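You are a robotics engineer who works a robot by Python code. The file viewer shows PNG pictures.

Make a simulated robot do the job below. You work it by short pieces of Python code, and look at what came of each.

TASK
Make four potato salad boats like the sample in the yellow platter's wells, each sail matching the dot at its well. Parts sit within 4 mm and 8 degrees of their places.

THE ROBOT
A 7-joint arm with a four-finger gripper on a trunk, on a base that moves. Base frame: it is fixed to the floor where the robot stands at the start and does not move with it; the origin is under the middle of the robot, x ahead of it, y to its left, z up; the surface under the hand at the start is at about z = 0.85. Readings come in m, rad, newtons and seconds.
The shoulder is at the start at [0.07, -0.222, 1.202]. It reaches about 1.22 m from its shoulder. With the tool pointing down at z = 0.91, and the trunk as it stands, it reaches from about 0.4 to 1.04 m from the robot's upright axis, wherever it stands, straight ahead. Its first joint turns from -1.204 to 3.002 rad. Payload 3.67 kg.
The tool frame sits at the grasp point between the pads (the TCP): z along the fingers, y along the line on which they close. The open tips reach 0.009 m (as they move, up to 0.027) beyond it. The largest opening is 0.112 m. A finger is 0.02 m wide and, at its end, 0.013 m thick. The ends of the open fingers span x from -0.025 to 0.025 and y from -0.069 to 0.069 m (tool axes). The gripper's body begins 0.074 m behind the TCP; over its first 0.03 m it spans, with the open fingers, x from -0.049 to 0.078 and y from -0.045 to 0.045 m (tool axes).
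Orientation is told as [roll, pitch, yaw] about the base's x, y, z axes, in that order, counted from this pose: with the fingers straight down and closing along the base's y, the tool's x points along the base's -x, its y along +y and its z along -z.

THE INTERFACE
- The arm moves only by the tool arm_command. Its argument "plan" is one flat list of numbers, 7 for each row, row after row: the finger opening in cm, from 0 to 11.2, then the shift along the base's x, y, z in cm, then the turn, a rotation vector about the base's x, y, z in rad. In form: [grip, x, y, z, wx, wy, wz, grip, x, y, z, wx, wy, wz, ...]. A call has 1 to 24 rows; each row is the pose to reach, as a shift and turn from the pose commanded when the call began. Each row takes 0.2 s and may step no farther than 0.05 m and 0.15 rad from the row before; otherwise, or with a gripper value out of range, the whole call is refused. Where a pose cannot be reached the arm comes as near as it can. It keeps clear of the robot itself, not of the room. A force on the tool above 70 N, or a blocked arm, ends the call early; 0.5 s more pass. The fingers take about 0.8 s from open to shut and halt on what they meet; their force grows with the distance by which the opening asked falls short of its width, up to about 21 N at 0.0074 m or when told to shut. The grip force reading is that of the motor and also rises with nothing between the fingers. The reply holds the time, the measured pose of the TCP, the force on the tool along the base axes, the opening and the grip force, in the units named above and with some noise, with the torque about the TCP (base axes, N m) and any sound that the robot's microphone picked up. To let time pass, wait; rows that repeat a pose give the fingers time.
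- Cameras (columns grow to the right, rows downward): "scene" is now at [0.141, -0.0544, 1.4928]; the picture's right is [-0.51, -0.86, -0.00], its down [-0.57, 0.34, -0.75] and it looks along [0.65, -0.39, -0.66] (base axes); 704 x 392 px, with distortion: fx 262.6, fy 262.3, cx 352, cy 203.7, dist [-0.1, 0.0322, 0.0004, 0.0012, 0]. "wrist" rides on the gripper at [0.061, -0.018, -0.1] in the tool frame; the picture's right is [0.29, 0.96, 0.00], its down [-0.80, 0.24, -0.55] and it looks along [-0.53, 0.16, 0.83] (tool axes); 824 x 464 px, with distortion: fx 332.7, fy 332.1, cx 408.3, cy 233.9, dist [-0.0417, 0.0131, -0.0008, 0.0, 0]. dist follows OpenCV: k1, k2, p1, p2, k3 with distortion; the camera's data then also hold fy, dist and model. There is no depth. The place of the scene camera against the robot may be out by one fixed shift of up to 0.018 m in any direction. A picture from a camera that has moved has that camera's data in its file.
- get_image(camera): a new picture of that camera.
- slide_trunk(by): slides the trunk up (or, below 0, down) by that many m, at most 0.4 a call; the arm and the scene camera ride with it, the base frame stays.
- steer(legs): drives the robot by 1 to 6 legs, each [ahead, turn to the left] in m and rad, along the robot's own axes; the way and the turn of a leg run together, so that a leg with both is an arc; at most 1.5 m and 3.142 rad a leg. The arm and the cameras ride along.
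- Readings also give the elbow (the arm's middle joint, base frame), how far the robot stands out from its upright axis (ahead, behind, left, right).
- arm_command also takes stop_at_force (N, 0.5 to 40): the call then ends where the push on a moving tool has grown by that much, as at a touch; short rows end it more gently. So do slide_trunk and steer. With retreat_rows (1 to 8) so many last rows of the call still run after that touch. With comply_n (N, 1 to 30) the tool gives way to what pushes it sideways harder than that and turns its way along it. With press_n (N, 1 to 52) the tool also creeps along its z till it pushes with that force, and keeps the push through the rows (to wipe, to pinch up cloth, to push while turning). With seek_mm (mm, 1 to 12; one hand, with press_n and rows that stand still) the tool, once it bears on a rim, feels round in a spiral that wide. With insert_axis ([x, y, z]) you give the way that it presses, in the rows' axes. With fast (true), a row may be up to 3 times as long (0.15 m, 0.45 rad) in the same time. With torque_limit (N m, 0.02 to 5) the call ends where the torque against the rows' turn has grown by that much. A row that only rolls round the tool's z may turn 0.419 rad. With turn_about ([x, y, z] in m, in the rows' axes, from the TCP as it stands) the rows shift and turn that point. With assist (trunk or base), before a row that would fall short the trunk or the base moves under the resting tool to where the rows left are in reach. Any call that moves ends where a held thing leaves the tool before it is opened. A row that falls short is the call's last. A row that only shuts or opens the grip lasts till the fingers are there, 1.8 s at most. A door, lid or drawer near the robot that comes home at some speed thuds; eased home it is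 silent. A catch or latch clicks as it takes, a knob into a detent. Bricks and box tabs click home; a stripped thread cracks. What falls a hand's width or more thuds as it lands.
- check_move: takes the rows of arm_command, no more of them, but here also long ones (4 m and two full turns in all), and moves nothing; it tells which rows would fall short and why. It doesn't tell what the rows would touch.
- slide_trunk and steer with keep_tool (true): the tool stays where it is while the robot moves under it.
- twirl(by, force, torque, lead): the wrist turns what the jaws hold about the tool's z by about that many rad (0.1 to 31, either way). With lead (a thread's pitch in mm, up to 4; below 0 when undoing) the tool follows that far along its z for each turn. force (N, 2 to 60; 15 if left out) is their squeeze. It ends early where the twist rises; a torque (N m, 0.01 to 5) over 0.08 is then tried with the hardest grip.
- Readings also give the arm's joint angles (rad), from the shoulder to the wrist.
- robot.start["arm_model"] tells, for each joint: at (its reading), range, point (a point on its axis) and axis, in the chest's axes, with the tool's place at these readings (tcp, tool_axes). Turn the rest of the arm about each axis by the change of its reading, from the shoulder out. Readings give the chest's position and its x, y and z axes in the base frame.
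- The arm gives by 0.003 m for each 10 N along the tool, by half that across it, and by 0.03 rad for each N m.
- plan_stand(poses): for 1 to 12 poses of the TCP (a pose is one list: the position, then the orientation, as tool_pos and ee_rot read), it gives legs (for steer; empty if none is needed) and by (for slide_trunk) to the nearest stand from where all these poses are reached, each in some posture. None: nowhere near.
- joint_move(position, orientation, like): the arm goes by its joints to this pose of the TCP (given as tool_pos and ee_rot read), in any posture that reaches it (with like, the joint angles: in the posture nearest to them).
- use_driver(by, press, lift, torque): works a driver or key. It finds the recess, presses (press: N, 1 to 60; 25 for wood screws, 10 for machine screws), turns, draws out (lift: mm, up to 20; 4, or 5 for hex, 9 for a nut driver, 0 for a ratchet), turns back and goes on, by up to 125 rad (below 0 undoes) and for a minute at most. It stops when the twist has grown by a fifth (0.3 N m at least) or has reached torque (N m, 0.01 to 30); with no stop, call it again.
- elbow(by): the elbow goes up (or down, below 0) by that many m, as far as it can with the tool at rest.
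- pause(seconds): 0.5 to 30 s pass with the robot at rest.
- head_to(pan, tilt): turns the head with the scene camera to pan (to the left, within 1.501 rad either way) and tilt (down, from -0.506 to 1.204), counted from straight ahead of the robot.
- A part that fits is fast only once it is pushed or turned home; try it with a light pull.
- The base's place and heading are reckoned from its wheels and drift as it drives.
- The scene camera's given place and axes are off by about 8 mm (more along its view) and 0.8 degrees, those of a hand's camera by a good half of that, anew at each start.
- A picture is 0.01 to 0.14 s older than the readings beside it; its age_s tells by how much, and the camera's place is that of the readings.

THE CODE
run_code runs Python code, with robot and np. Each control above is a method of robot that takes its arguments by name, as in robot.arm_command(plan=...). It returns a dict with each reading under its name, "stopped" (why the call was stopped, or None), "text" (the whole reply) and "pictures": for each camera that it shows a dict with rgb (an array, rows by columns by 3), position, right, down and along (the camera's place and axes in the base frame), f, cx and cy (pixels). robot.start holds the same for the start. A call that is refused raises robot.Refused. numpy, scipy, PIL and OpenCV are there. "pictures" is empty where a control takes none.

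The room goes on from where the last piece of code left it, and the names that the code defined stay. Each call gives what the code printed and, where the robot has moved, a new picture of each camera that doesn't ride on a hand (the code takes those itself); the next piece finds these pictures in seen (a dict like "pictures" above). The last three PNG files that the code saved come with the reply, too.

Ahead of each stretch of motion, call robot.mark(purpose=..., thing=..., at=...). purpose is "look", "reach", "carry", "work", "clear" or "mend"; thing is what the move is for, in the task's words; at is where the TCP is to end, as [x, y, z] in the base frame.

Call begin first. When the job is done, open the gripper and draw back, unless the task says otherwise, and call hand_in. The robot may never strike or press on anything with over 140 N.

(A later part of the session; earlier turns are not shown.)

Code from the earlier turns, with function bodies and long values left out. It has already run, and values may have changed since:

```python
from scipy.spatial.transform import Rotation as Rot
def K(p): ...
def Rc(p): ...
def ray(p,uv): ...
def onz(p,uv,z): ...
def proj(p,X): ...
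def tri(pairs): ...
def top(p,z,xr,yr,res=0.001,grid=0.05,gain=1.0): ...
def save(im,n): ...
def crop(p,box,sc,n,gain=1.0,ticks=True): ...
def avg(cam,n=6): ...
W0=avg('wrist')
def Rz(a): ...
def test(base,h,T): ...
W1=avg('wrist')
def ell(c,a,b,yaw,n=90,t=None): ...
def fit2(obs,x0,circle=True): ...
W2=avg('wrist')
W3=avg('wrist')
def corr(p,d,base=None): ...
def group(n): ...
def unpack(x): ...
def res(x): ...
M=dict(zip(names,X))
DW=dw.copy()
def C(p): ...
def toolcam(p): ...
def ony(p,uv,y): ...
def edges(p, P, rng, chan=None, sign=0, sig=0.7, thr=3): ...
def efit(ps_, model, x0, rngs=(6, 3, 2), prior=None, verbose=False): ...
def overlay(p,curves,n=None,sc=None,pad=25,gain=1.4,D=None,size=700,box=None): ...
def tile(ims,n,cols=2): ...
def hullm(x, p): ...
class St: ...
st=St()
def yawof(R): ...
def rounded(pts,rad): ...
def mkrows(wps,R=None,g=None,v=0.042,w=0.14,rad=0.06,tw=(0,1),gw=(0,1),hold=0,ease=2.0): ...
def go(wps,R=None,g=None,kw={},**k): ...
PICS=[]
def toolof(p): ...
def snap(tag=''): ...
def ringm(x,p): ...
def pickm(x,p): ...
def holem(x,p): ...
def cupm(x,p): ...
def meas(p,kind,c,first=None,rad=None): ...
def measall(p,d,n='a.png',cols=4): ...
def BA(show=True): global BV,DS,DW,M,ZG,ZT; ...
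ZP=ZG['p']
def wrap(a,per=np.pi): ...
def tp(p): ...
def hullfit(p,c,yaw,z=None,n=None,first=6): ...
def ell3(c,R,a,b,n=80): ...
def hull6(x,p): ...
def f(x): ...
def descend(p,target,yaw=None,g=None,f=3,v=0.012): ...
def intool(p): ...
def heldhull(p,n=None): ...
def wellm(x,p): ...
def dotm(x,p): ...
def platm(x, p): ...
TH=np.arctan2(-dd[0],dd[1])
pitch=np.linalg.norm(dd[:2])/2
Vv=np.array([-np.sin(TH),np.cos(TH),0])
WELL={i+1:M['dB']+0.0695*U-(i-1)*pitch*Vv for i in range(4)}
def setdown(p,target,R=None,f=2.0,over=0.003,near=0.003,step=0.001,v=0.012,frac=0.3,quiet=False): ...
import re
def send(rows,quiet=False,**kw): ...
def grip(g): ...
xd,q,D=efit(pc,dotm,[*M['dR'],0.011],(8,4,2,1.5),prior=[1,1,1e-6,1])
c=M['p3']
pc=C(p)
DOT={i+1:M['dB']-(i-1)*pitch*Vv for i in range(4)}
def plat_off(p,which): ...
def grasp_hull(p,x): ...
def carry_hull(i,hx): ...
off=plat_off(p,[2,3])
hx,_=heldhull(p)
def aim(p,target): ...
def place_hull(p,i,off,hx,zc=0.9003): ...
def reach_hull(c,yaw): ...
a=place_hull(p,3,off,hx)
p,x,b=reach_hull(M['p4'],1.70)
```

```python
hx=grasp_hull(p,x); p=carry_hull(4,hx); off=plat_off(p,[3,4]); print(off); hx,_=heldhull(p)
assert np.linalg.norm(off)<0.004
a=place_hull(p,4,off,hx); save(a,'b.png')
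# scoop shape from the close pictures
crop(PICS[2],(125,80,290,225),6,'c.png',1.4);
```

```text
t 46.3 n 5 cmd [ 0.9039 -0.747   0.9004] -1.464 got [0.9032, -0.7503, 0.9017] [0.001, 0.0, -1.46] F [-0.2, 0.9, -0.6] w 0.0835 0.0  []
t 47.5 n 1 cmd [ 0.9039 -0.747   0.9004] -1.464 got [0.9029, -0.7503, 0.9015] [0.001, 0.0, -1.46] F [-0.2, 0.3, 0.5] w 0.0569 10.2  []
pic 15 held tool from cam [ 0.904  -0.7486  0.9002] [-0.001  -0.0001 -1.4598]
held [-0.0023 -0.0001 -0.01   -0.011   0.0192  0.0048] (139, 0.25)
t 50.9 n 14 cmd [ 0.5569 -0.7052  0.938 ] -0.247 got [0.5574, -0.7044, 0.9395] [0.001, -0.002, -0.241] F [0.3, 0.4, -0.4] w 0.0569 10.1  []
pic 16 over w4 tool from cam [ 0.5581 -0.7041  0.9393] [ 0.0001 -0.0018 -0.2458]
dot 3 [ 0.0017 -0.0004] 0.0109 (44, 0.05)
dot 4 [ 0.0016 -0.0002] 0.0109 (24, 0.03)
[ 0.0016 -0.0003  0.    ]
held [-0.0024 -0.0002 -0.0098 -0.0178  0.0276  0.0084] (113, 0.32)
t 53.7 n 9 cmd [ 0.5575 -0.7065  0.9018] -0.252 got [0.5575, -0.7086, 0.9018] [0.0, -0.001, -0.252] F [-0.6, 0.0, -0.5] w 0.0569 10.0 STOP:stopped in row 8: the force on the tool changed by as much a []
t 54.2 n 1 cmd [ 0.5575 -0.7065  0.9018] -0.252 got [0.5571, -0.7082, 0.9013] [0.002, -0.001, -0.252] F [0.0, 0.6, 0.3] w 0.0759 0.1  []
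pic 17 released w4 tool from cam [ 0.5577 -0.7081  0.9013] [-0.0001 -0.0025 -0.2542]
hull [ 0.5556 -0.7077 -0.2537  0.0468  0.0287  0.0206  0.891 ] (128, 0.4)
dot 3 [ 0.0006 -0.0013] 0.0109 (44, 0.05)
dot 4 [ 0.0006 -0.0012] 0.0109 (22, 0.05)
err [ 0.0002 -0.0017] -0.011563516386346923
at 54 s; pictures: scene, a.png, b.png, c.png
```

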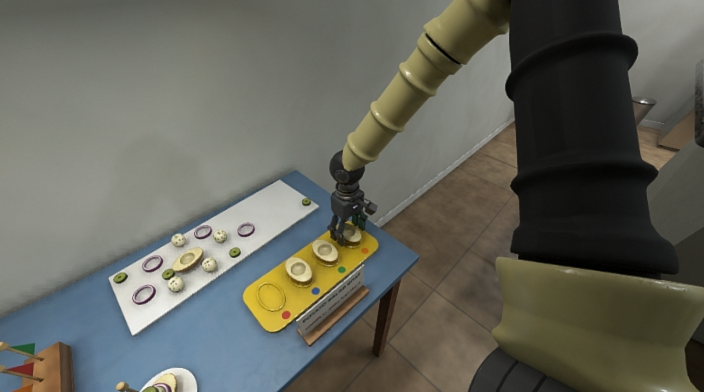

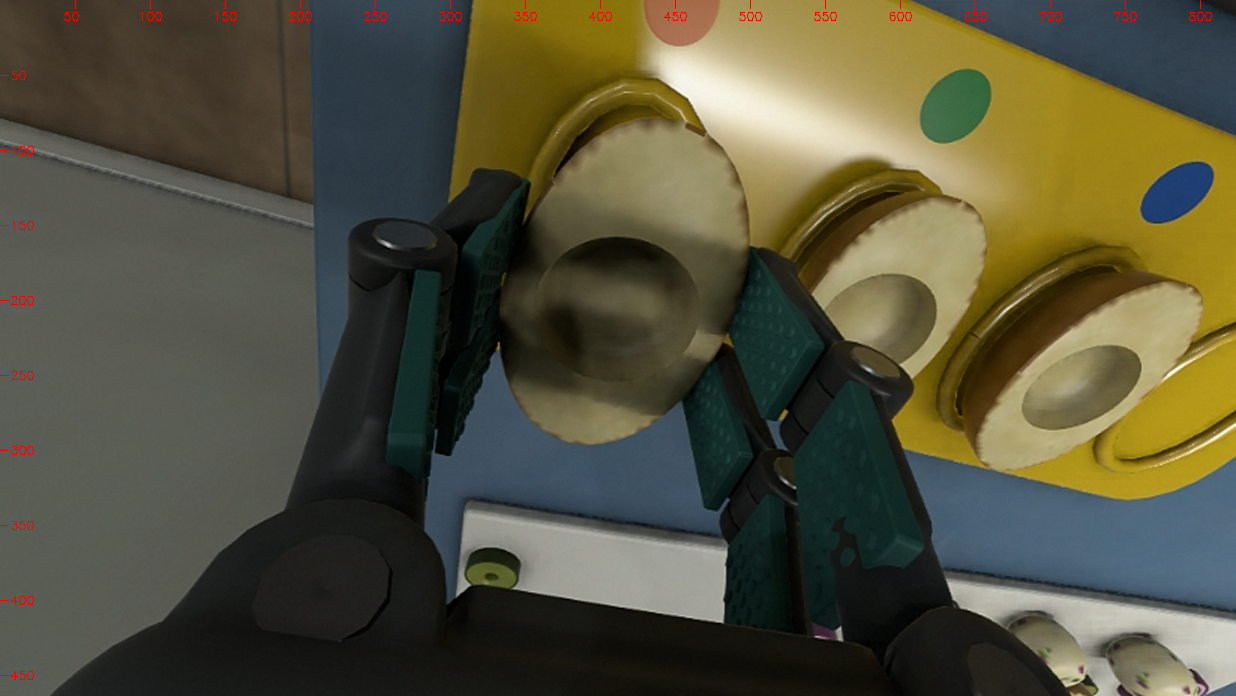

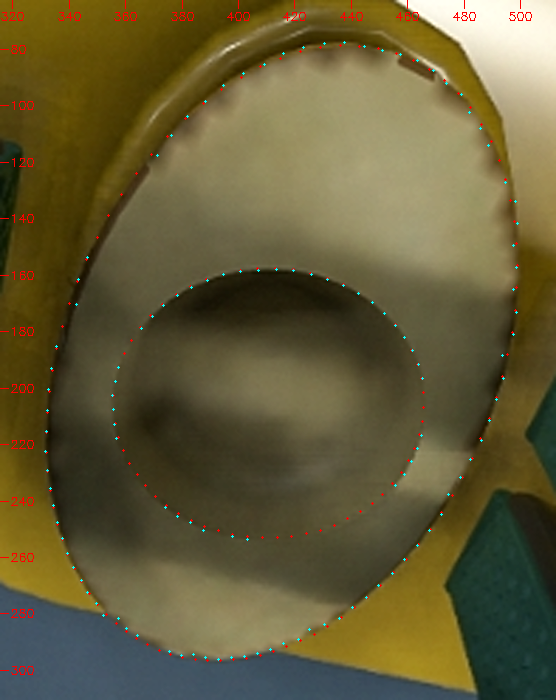

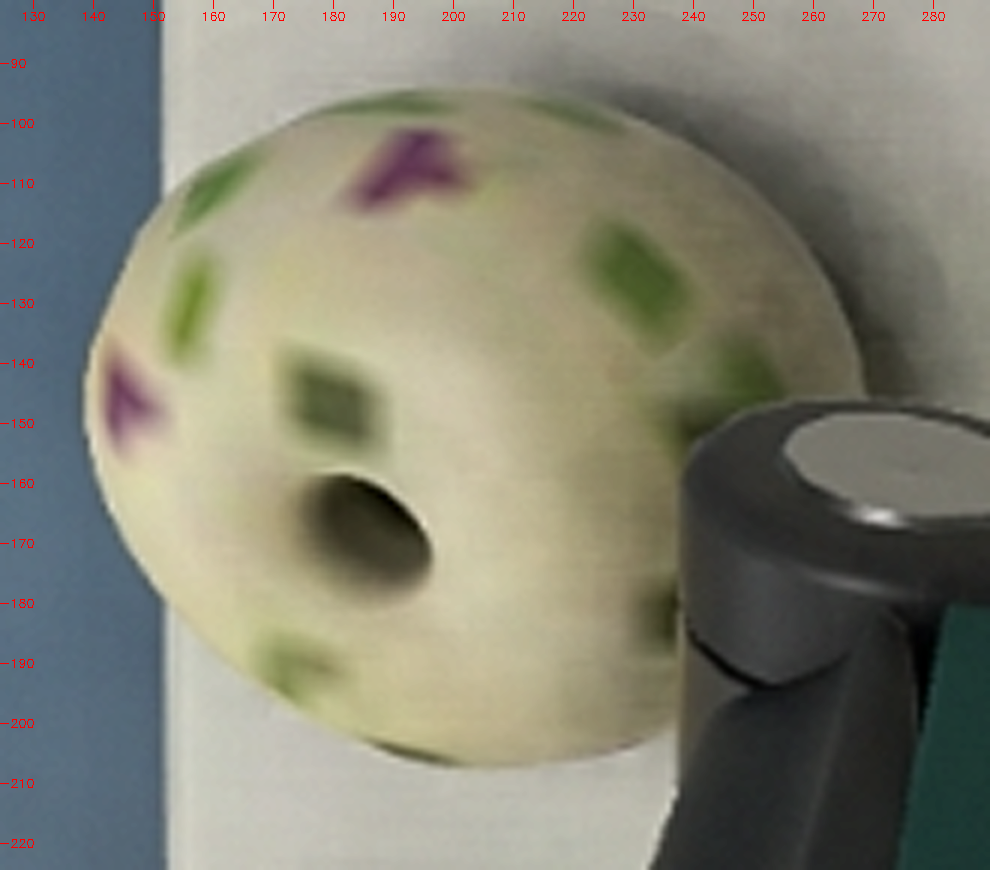

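```python
def sil(p,c,r,h=None,n=72):
    S=np.array([1,1,r/(h or r)]); o=(p['position']-np.array(c))*S; d=np.linalg.norm(o); a=o/d
    e1=np.cross(a,[0,1,0.01]); e1/=np.linalg.norm(e1); e2=np.cross(a,e1); t=np.linspace(0,2*np.pi,n,endpoint=False)
    rr=r*np.sqrt(1-(r/d)**2); P=a*r*r/d+rr*(np.outer(np.cos(t),e1)+np.outer(np.sin(t),e2))
    return np.array(c)+P/S
def ballm(x,p): return [(sil(p,x[:3],x[3],x[4]),None,0,None)]
W3c=corr(W3,DW,BV['3']); ims=[]
for k,views in (('sC',[W3c,corr(PICS[0],DW,BV['P0']),C(PICS[3]),C(PICS[2])]),('sA',[W3c,corr(PICS[0],DW,BV['P0']),C(PICS[2])]),('sB',[W3c,corr(W2,DW,BV['2'])])):
    x,q,D=efit(views,ballm,[*M[k][:2],0.880,0.02,0.02],(4,3,2)); print(k,x,q,M[k])
    for v,d in zip(views,D): ims.append(overlay(v,[ballm(x,v)[0][0]],D=d,size=350,pad=8))
tile(ims,'a.png',4)
W0c=corr(W0,DW,BV['0']); W1c=corr(W1,DW,BV['1'])
def samp(x,p): return [(ell([x[0],x[1],x[2]],.0470,.0289,x[3]),None,0,None),(ell([x[0],x[1],x[4]],.0246,.0246,0),[0,1,0],-1,None),(ell([x[0],x[1],x[5]],.0143,.0143,0),[.3,.7,0],-1,None)]
x,q,D=efit([W0c,W1c],samp,[*M['hole'][:2],M['hole'][2]-0.034,-1.11,M['hole'][2]-0.024,M['hole'][2]],(4,3,2,1.5)); print(x,q,M['hole'],M['head'])
tile([overlay(v,[c[0] for c in samp(x,v)],D=d) for v,d in zip([W0c,W1c],D)],'b.png')
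```

```text
sC [ 0.89   -0.4877  0.8816  0.0196  0.0232] (263, 0.57) [ 0.8897 -0.4894  0.8979]
sA [ 0.825  -0.4033  0.8782  0.0201  0.0246] (170, 0.64) [ 0.826  -0.4023  0.8978]
sB [ 0.8561 -0.3093  0.8714  0.0207  0.0204] (137, 0.44) [ 0.8516 -0.3109  0.8979]
[ 0.6432 -0.1401  0.8879 -1.1019  0.8976  0.9209] (481, 0.31) [ 0.6428 -0.1399  0.9221] [ 0.6429 -0.1401  1.    ]
at 54 s; pictures: a.png, b.png
```

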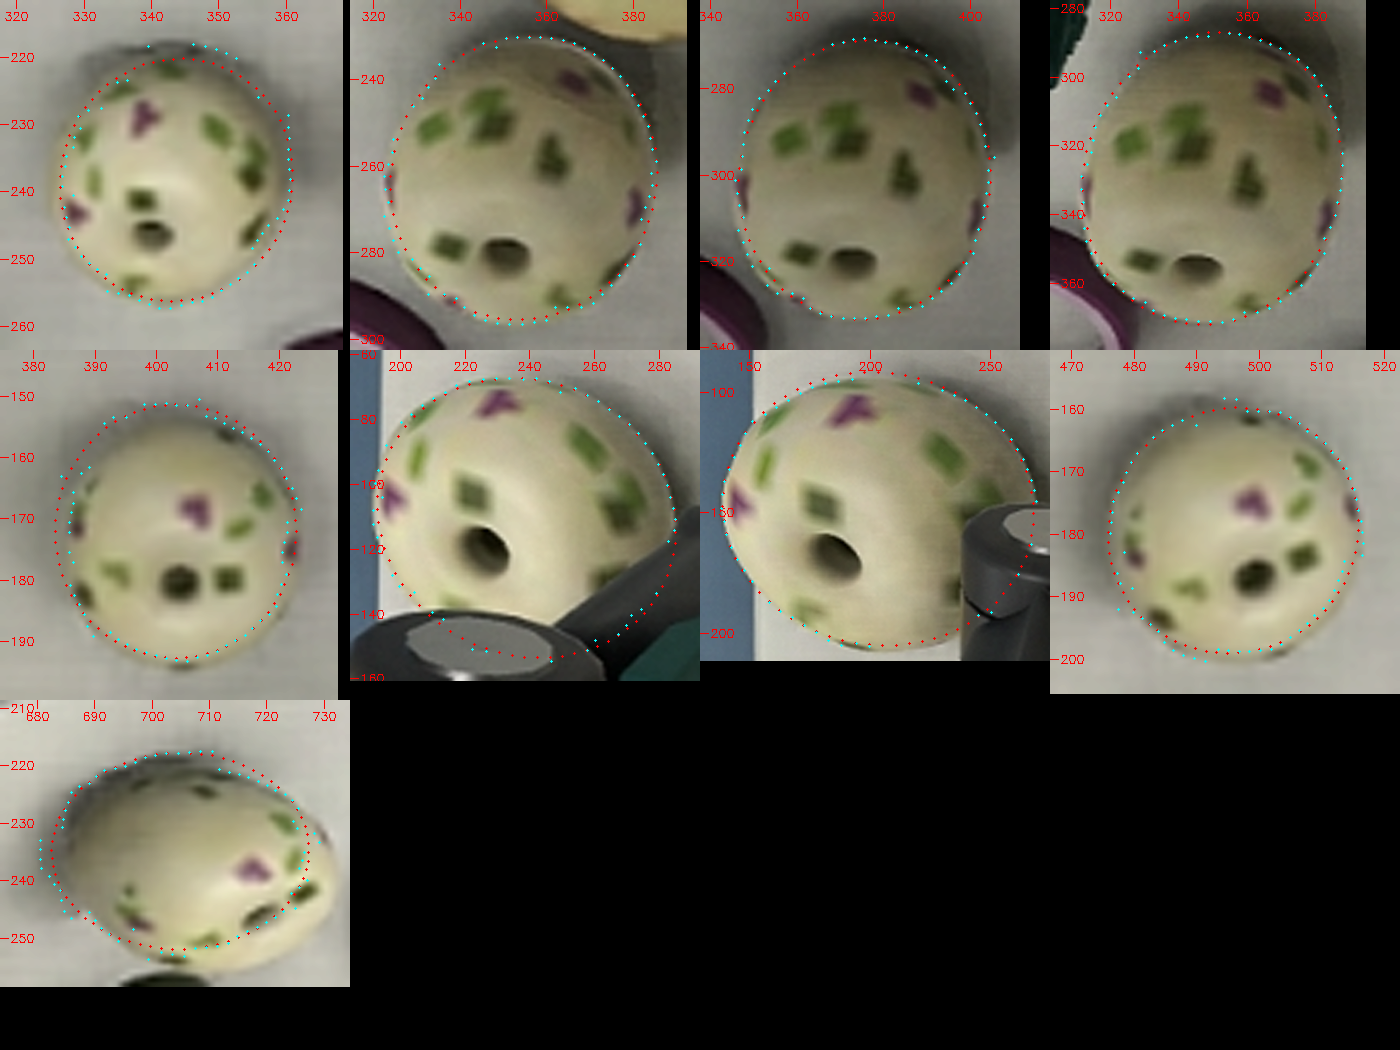

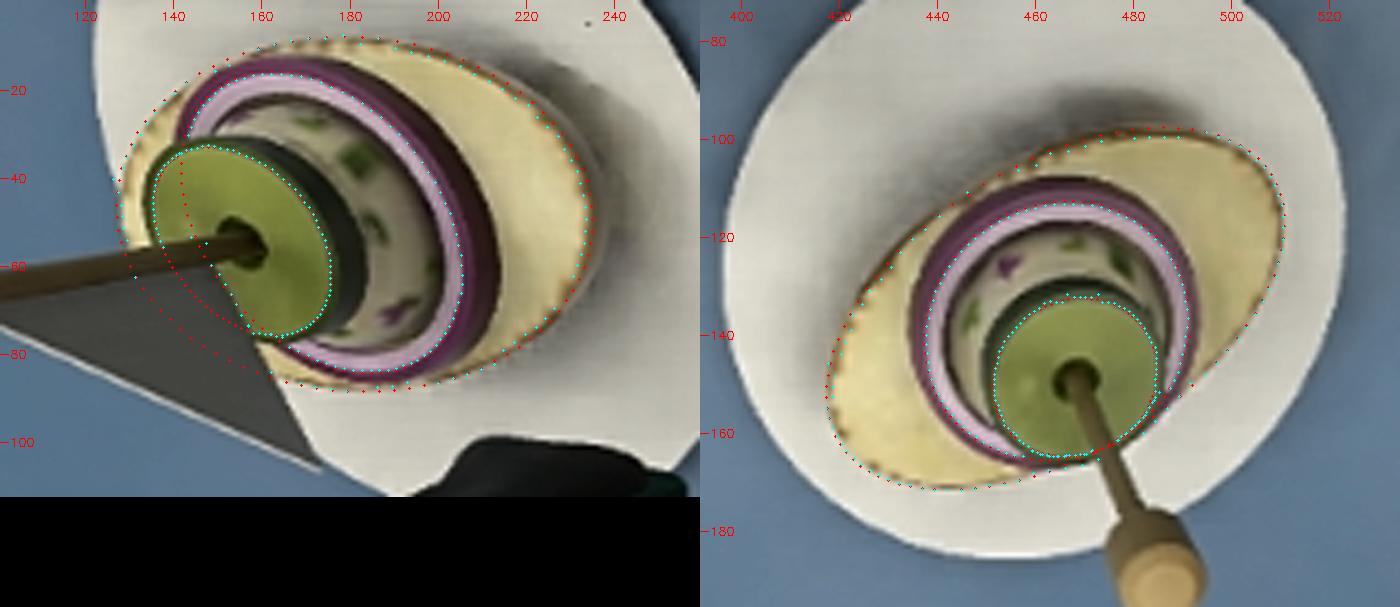

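```python
def ballm(x,p): return [(sil(p,x[:3],x[3],x[4]),[1.5,1.5,-3],-1,None)]
ims=[]
for k,views in (('sC',[W3c,corr(PICS[0],DW,BV['P0']),C(PICS[3]),C(PICS[2])]),('sA',[W3c,corr(PICS[0],DW,BV['P0']),C(PICS[2])]),('sD',[W3c,corr(PICS[0],DW,BV['P0']),C(PICS[2])])):
    x,q,D=efit(views,ballm,[*M[k][:2],0.881,0.0198,0.0205],(3,2,2)); print(k,x,q,M[k])
    for v,d in zip(views,D): ims.append(overlay(v,[ballm(x,v)[0][0]],D=d,size=350,pad=8))
tile(ims,'a.png',4)
tc=toolcam(W3)
crop(PICS[5],(310,100,520,300),6,'b.png',2.0);
```

```text
sC [ 0.89   -0.4894  0.8812  0.02    0.0225] (274, 0.55) [ 0.8897 -0.4894  0.8979]
sA [ 0.8266 -0.4023  0.8814  0.0195  0.0237] (162, 0.46) [ 0.826  -0.4023  0.8978]
sD [ 0.9903 -0.4061  0.8815  0.0201  0.0229] (177, 0.34) [ 0.9901 -0.4059  0.8979]
at 54 s; pictures: a.png, b.png
```

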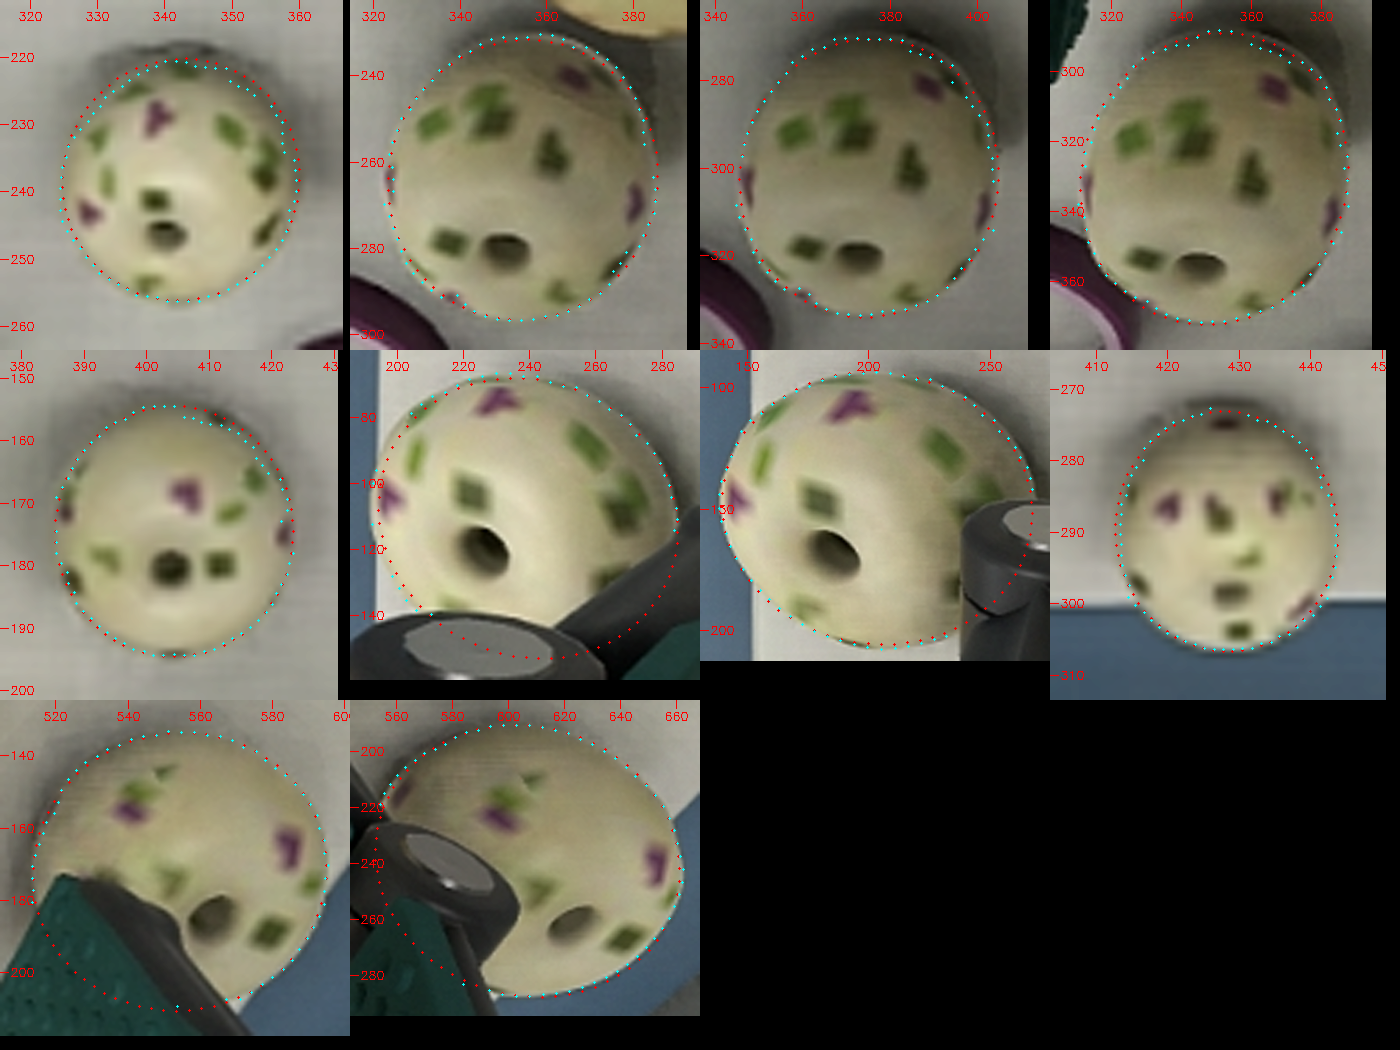

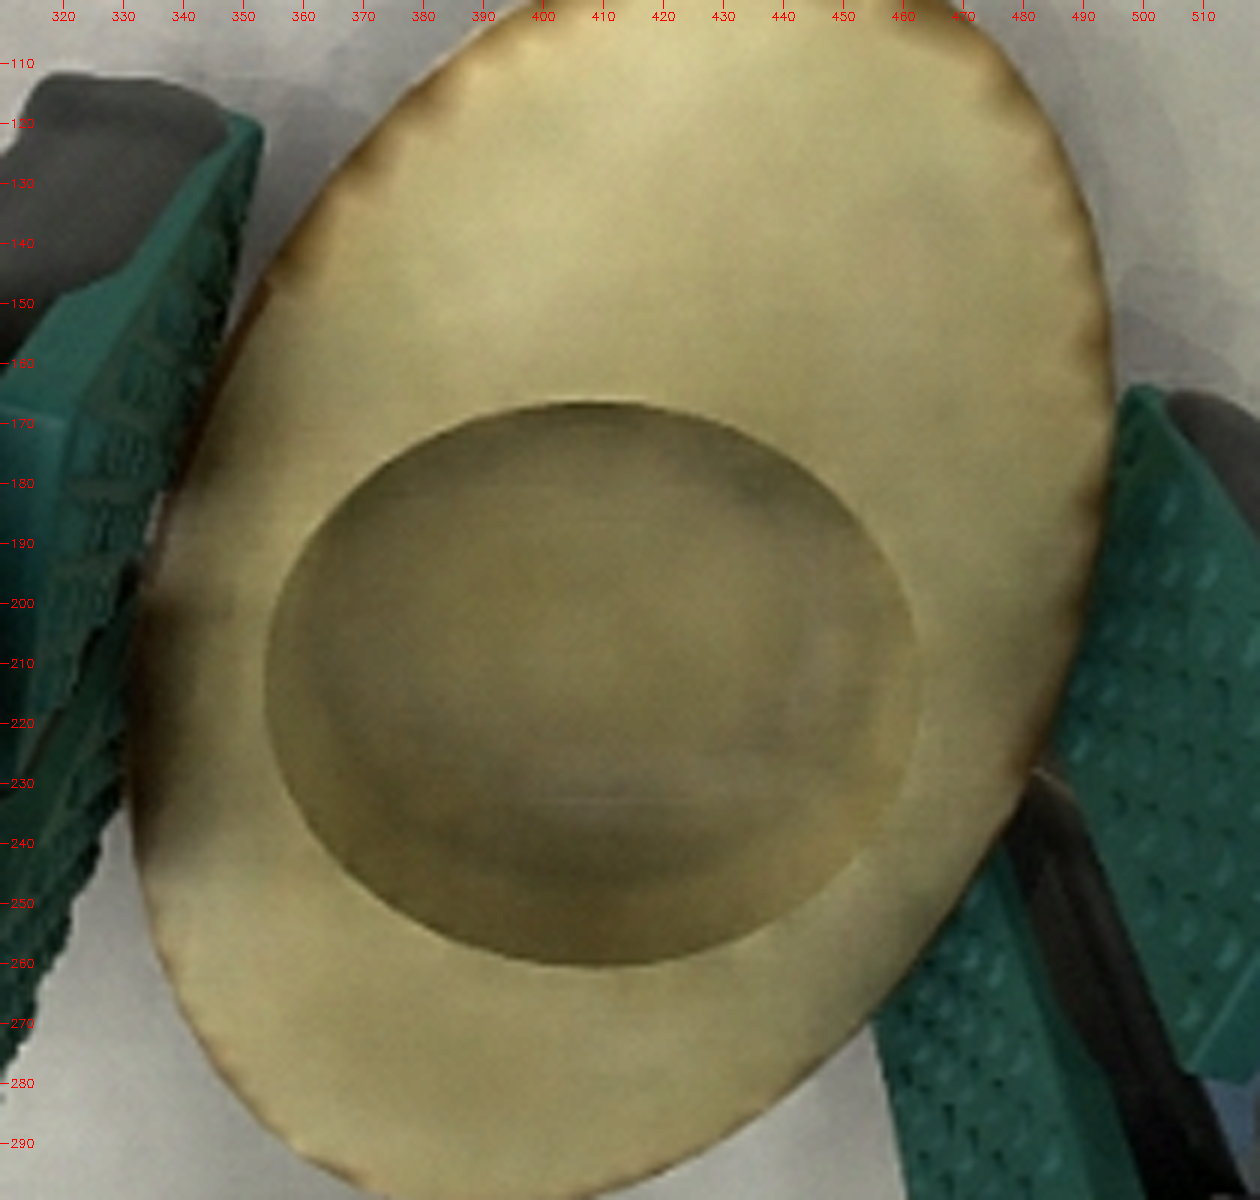

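```python
HULL={2:WELL[2]+[0.0002,0.0001,0],3:WELL[3]+[-0.0003,0.0006,0],4:WELL[4]+[0.0002,-0.0017,0]}
LEFT={'p1':ell([0.8936,-0.3772,0.8914],0.047,0.029,1.515)}
for k in 'sA sB sC sD'.split(): LEFT[k]=ell([*M[k][:2],0.9],0.02,0.02,0)
for k in 'r1 r2 r3 r4'.split(): LEFT[k]=ell([*M[k][:2],0.872],0.027,0.027,0)
for k in 'kA kB kC kD'.split(): LEFT[k]=ell([*M[k][:2],0.872],0.016,0.016,0)
def clearance(name,c,yaw,w,ztip):
    best=(1,None)
    for k,P in LEFT.items():
        if k==name or P[0,2]<ztip-0.002: continue
        Q=np.abs((P-np.array([c[0],c[1],0]))@Rz(yaw))
        d=np.hypot(np.maximum(Q[:,0]-0.026,0),np.maximum(Q[:,1]-w/2-0.015,0)).min()
        best=min(best,(round(float(d),4),k))
    return best
for k in ('sA','sB','sC','sD'): print(k,[(y,clearance(k,M[k],y,0.062,0.876)) for y in (-0.75,-0.5,-0.25,0,0.25)])
c=M['sA']; ZS=0.902
robot.mark(purpose='reach',thing='scoop of potato salad',at=[c[0],c[1],ZS])
go([[st.p[0],st.p[1],0.975],[c[0],c[1],0.975],[c[0],c[1],ZS+0.042]],0.0,6.2,rad=0.06,tw=(0.12,0.9),gw=(0.3,0.6),v=0.04)
p=snap('sA hover'); crop(p,(0,0,824,464),1.5,'a.png',1.3)
def ballfit(p,c,z=0.8813,first=8):
    x,q,D=efit(p,ballm,[c[0],c[1],z,0.02,0.0225],(first,4,3,2),prior=[1,1,1e-6,0.0003,0.001]); print('ball',x,q)
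    h,qh,Dh=efit(p,holem,[x[0],x[1],z+0.0166,0.0033],(4,2.5,2),prior=[1,1,1e-6,0.0003]); print('hole',h,qh,'offset',h[:2]-x[:2])
    return x,h,overlay(p,[ballm(x,p)[0][0],holem(h,p)[0][0]],D=D[0]+Dh[0],pad=15,size=600)
x,h,b=ballfit(C(p),c); save(b,'b.png')
```

```text
sA [(-0.75, (0.0, 'p1')), (-0.5, (0.0, 'p1')), (-0.25, (0.0035, 'p1')), (0, (0.0125, 'p1')), (0.25, (0.0146, 'p1'))]
sB [(-0.75, (0.0125, 'p1')), (-0.5, (0.0095, 'p1')), (-0.25, (0.0012, 'p1')), (0, (0.0, 'p1')), (0.25, (0.0, 'p1'))]
sC [(-0.75, (0.0154, 'p1')), (-0.5, (0.0126, 'p1')), (-0.25, (0.0172, 'p1')), (0, (0.0192, 'p1')), (0.25, (0.0161, 'p1'))]
sD [(-0.75, (0.0288, 'p1')), (-0.5, (0.0394, 'p1')), (-0.25, (0.0448, 'p1')), (0, (0.0414, 'p1')), (0.25, (0.0311, 'p1'))]
t 57.5 n 14 cmd [ 0.826  -0.4023  0.944 ] 0.0 got [0.8272, -0.4024, 0.9446] [0.0, 0.003, 0.003] F [-0.5, 0.2, 0.6] w 0.0623 0.1  []
pic 18 sA hover tool from cam [ 0.8286 -0.4026  0.9449] [0.0005 0.0028 0.0025]
ball [ 0.828  -0.4022  0.8813  0.0199  0.0244] (75, 0.23)
hole [ 0.8276 -0.402   0.8979  0.0034] (28, 0.2) offset [-0.0004  0.0002]
at 57 s; pictures: scene, a.png, b.png
```

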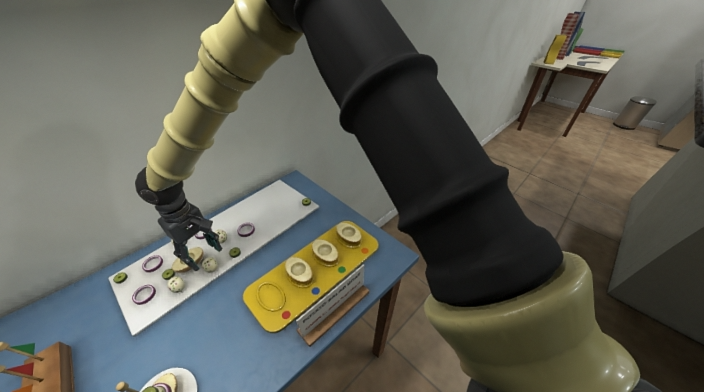

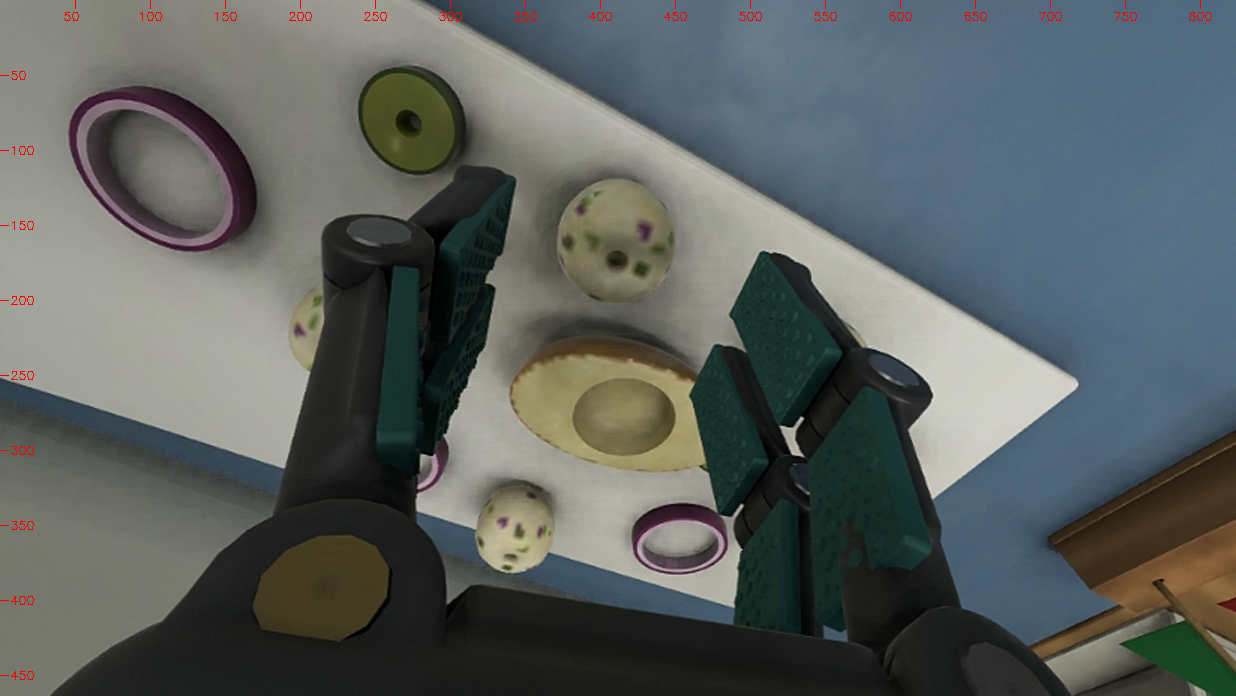

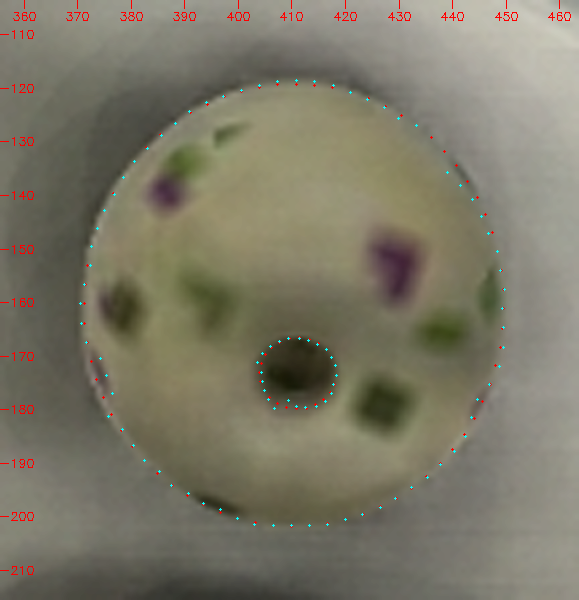

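```python
r=descend(p,[x[0],x[1],ZS]); assert not r['stopped']
r=grip(3.4)
p=snap('sA held'); crop(p,(0,0,824,464),1.5,'a.png',1.3)
def heldball(p):
    q=intool(p); return ballfit(q,[0,0],z=0.8813-ZS,first=8)
x,h,b=heldball(p); crop(p,(320,100,500,280),5,'b.png',1.8);
```

```text
t 59.5 n 5 cmd [ 0.8254 -0.4019  0.902 ] 0.0 got [0.8261, -0.4018, 0.9032] [0.002, 0.003, 0.003] F [0.4, -0.9, -0.3] w 0.0623 0.1  []
t 60.3 n 1 cmd [ 0.8254 -0.4019  0.902 ] 0.0 got [0.8262, -0.4021, 0.9031] [0.002, 0.003, 0.003] F [-0.5, -0.3, 0.2] w 0.0365 4.6  []
pic 19 sA held tool from cam [ 0.8263 -0.4028  0.9014] [0.0007 0.0017 0.0015]
ball [ 0.001  -0.0003 -0.0207  0.0191  0.0257] (73, 0.41)
hole [ 0.0012 -0.0001 -0.0041  0.0034] (28, 0.2) offset [0.0002 0.0002]
at 60 s; pictures: scene, a.png, b.png
```

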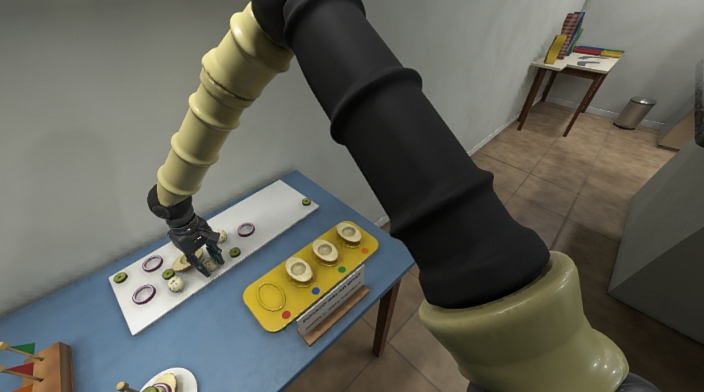

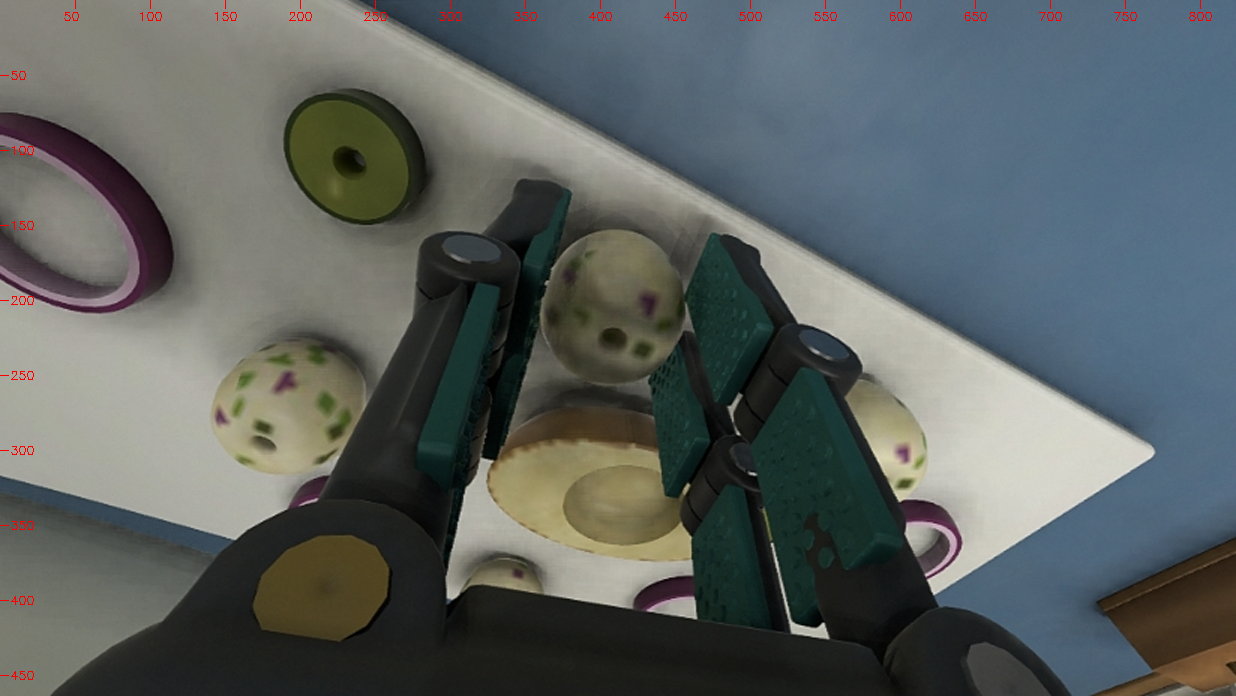

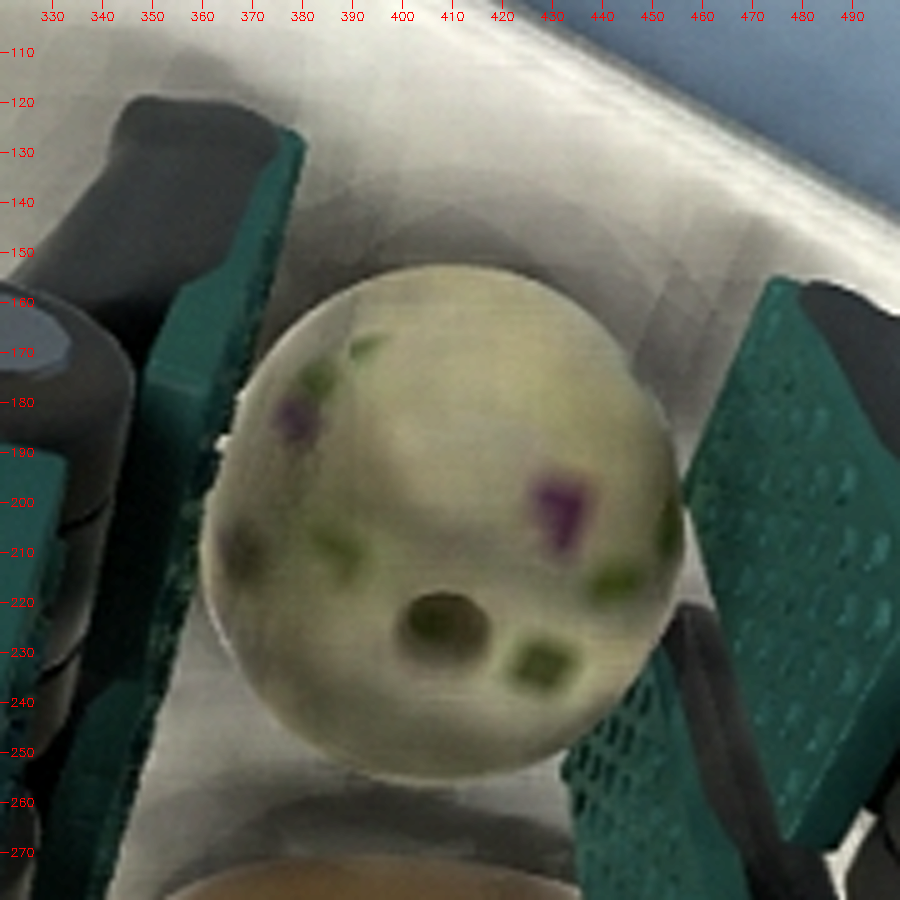

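```python
ZSC=0.916
def carry(i,thing,off,zc,hover,yaw=None,ztop=0.985,base=None):
    yaw=TH if yaw is None else yaw
    c=(HULL[i] if base is None else base)-Rz(yaw)@[off[0],off[1],0]
    robot.mark(purpose='carry',thing=thing,at=[c[0],c[1],zc])
    go([[st.p[0],st.p[1],ztop],[c[0],c[1],ztop],[c[0],c[1],zc+hover]],yaw,rad=0.055,tw=(0.15,0.85),v=0.038)
    p=snap('%s over %d'%(thing,i)); crop(p,(0,0,824,464),1.5,'a.png',1.3); return p
p=carry(2,'scoop of potato salad',x,ZSC,0.032); off=plat_off(p,[1,2]); x,h,b=heldball(p)
xh,a=hullfit(C(p),HULL[2]+off,TH,z=0.891,first=3); print(xh[:2]-HULL[2][:2]-off[:2]); tile([a,b],'b.png')
```

```text
t 63.3 n 12 cmd [ 0.5988 -0.5225  0.948 ] -0.242 got [0.5998, -0.5241, 0.9485] [-0.003, 0.002, -0.238] F [-0.4, -0.3, -0.7] w 0.0365 4.8  []
pic 20 scoop of potato salad over 2 tool from cam [ 0.5993 -0.523   0.9479] [-0.0029  0.0005 -0.2405]
dot 1 [0.0009 0.0007] 0.0109 (44, 0.05)
dot 2 [0.0008 0.0005] 0.0109 (28, 0.04)
ball [ 0.0013 -0.0001 -0.0207  0.0201  0.0238] (55, 0.37)
hole [ 0.0012 -0.0002 -0.0041  0.0033] (28, 0.13) offset [-0.0001 -0.    ]
hull [ 0.6008 -0.5232 -0.2627  0.0475  0.0283  0.0206  0.891 ] (101, 0.34)
[ 0.0002 -0.0007]
at 63 s; pictures: scene, a.png, b.png
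```

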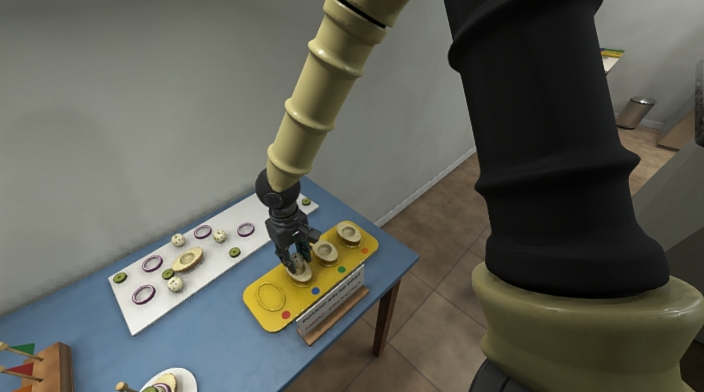

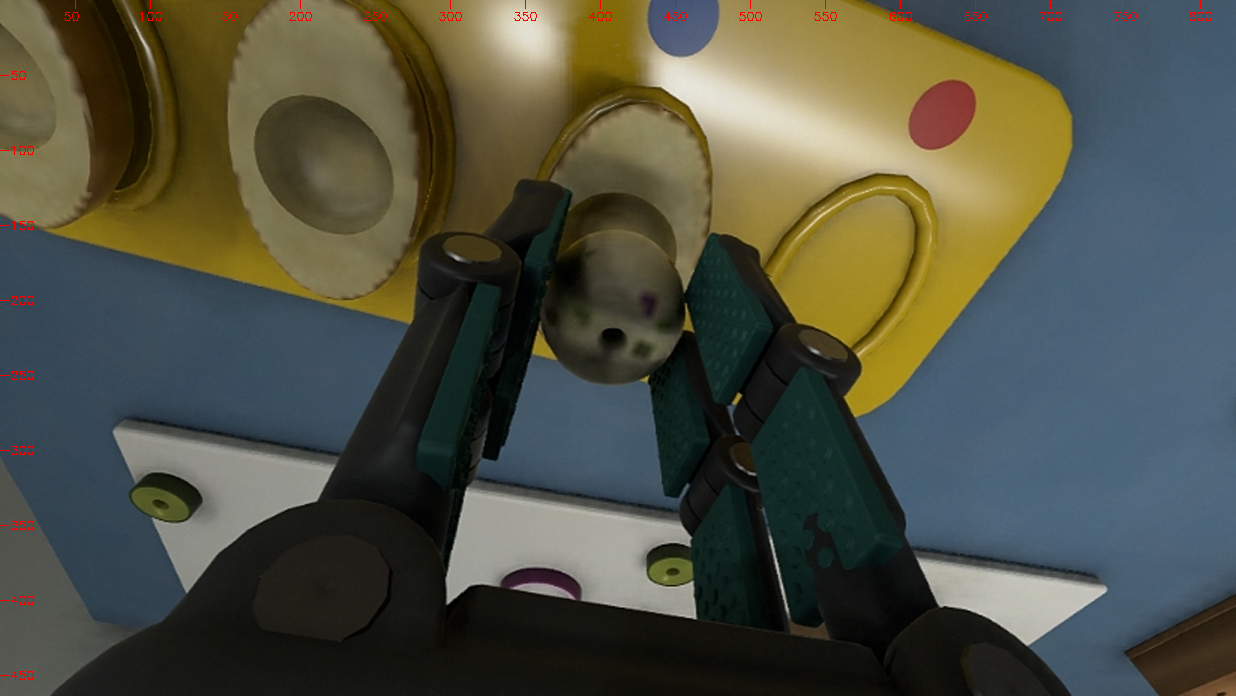

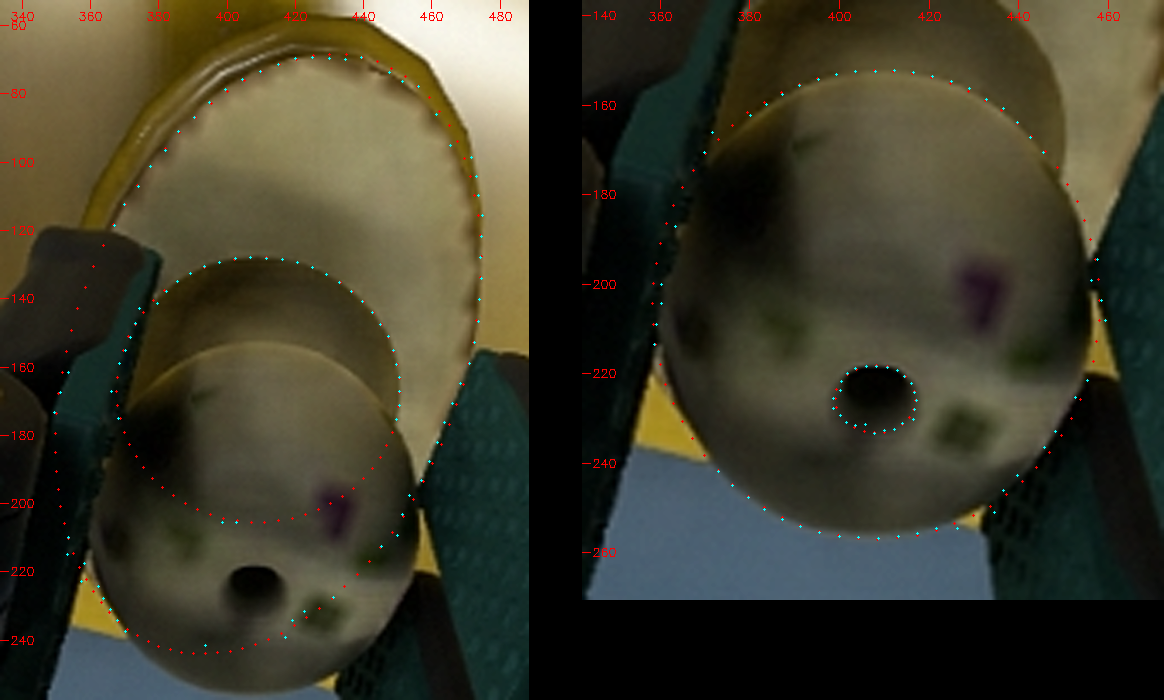

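```python
t,Rt=tp(p); tg=np.r_[(xh[:2]+HULL[2][:2]+off[:2])/2,0]-Rt@[0.0008,-0.0001,0]; tg[2]=ZSC
r=setdown(p,tg,near=0.004,over=0.004)
p=snap('sA down'); crop(p,(300,50,520,280),4,'b.png',1.8); x,h,b=heldball(p); print(r['torque'])
```

```text
t 65.8 n 12 cmd [ 0.5995 -0.522   0.9179] -0.242 got [0.5995, -0.5241, 0.9179] [-0.003, 0.002, -0.238] F [-0.5, 0.4, 0.8] w 0.0365 4.4 STOP:stopped in row 8: the force on the tool changed by as much a []
pic 21 sA down tool from cam [ 0.5985 -0.5235  0.9169] [-0.0035  0.0008 -0.2382]
ball [-0.0006 -0.     -0.0207  0.0202  0.0213] (49, 0.26)
hole [ 0.0012 -0.0001 -0.0041  0.0033] (28, 0.18) offset [ 0.0018 -0.0001]
[0.0, -0.01, 0.0]
at 66 s; pictures: scene, b.png
```

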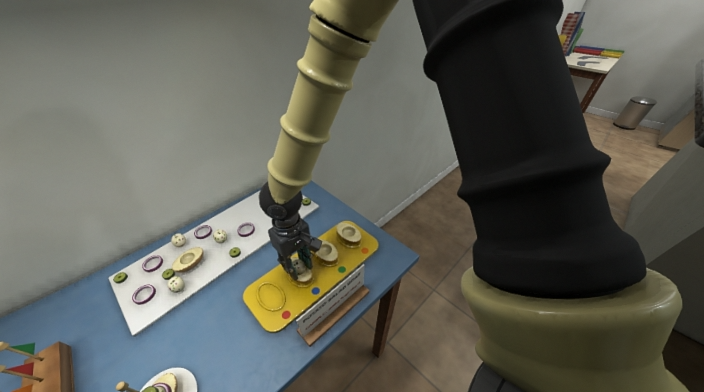

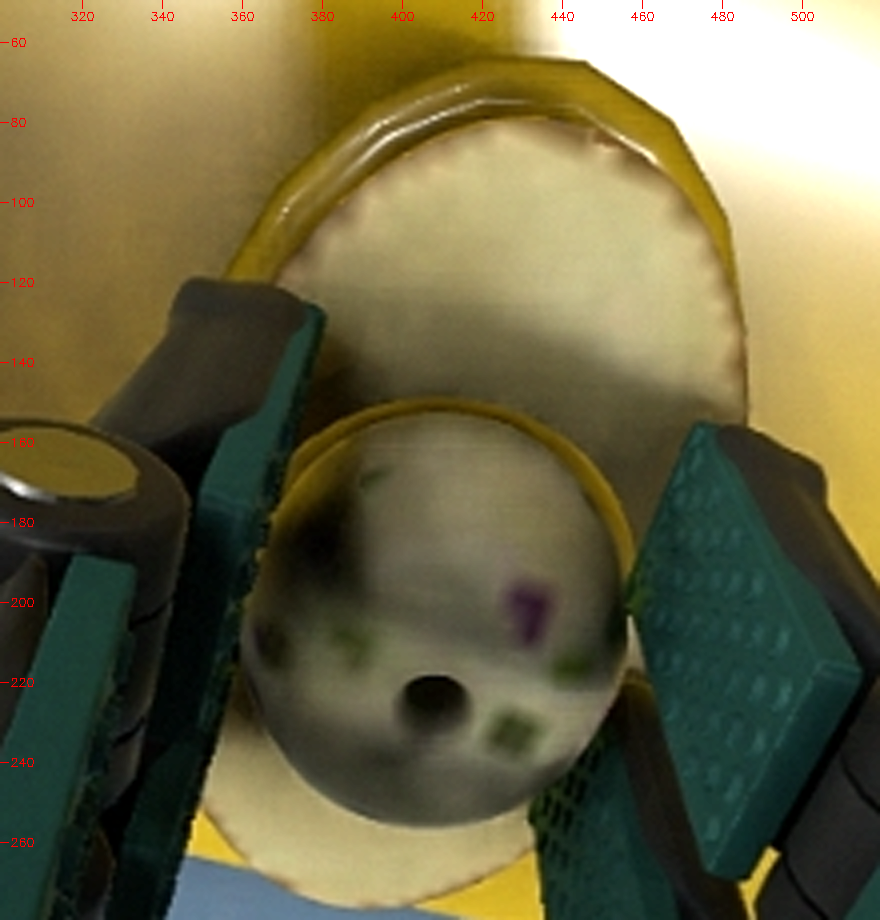

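```python
robot.mark(purpose='clear',thing='scoop of potato salad',at=[st.p[0],st.p[1],0.96])
grip(5.6)
p=snap('sA released'); crop(p,(300,50,520,280),4,'b.png',1.8); x,h,b=heldball(p); save(b,'a.png')
off=plat_off(p,[1,2]); xh,a=hullfit(C(p),HULL[2]+off,TH,z=0.891,first=3); print(xh[:2]-HULL[2][:2]-off[:2])
```

```text
t 66.3 n 1 cmd [ 0.5995 -0.522   0.9179] -0.242 got [0.5995, -0.5245, 0.9177] [-0.003, 0.002, -0.238] F [-0.9, 0.3, -0.7] w 0.056 0.1  []
pic 22 sA released tool from cam [ 0.5984 -0.5238  0.9167] [-0.0032  0.0008 -0.2382]
ball [-0.0005  0.     -0.0207  0.0205  0.0188] (50, 0.3)
hole [ 0.0013  0.0004 -0.0041  0.0033] (28, 0.21) offset [0.0018 0.0004]
dot 1 [-0.0009 -0.0005] 0.0108 (44, 0.06)
dot 2 [-0.0007 -0.    ] 0.0109 (26, 0.06)
hull [ 0.5983 -0.5237 -0.2458  0.0464  0.0285  0.0193  0.891 ] (131, 0.24)
[-0.0007 -0.0004]
at 66 s; pictures: scene, b.png, a.png
```

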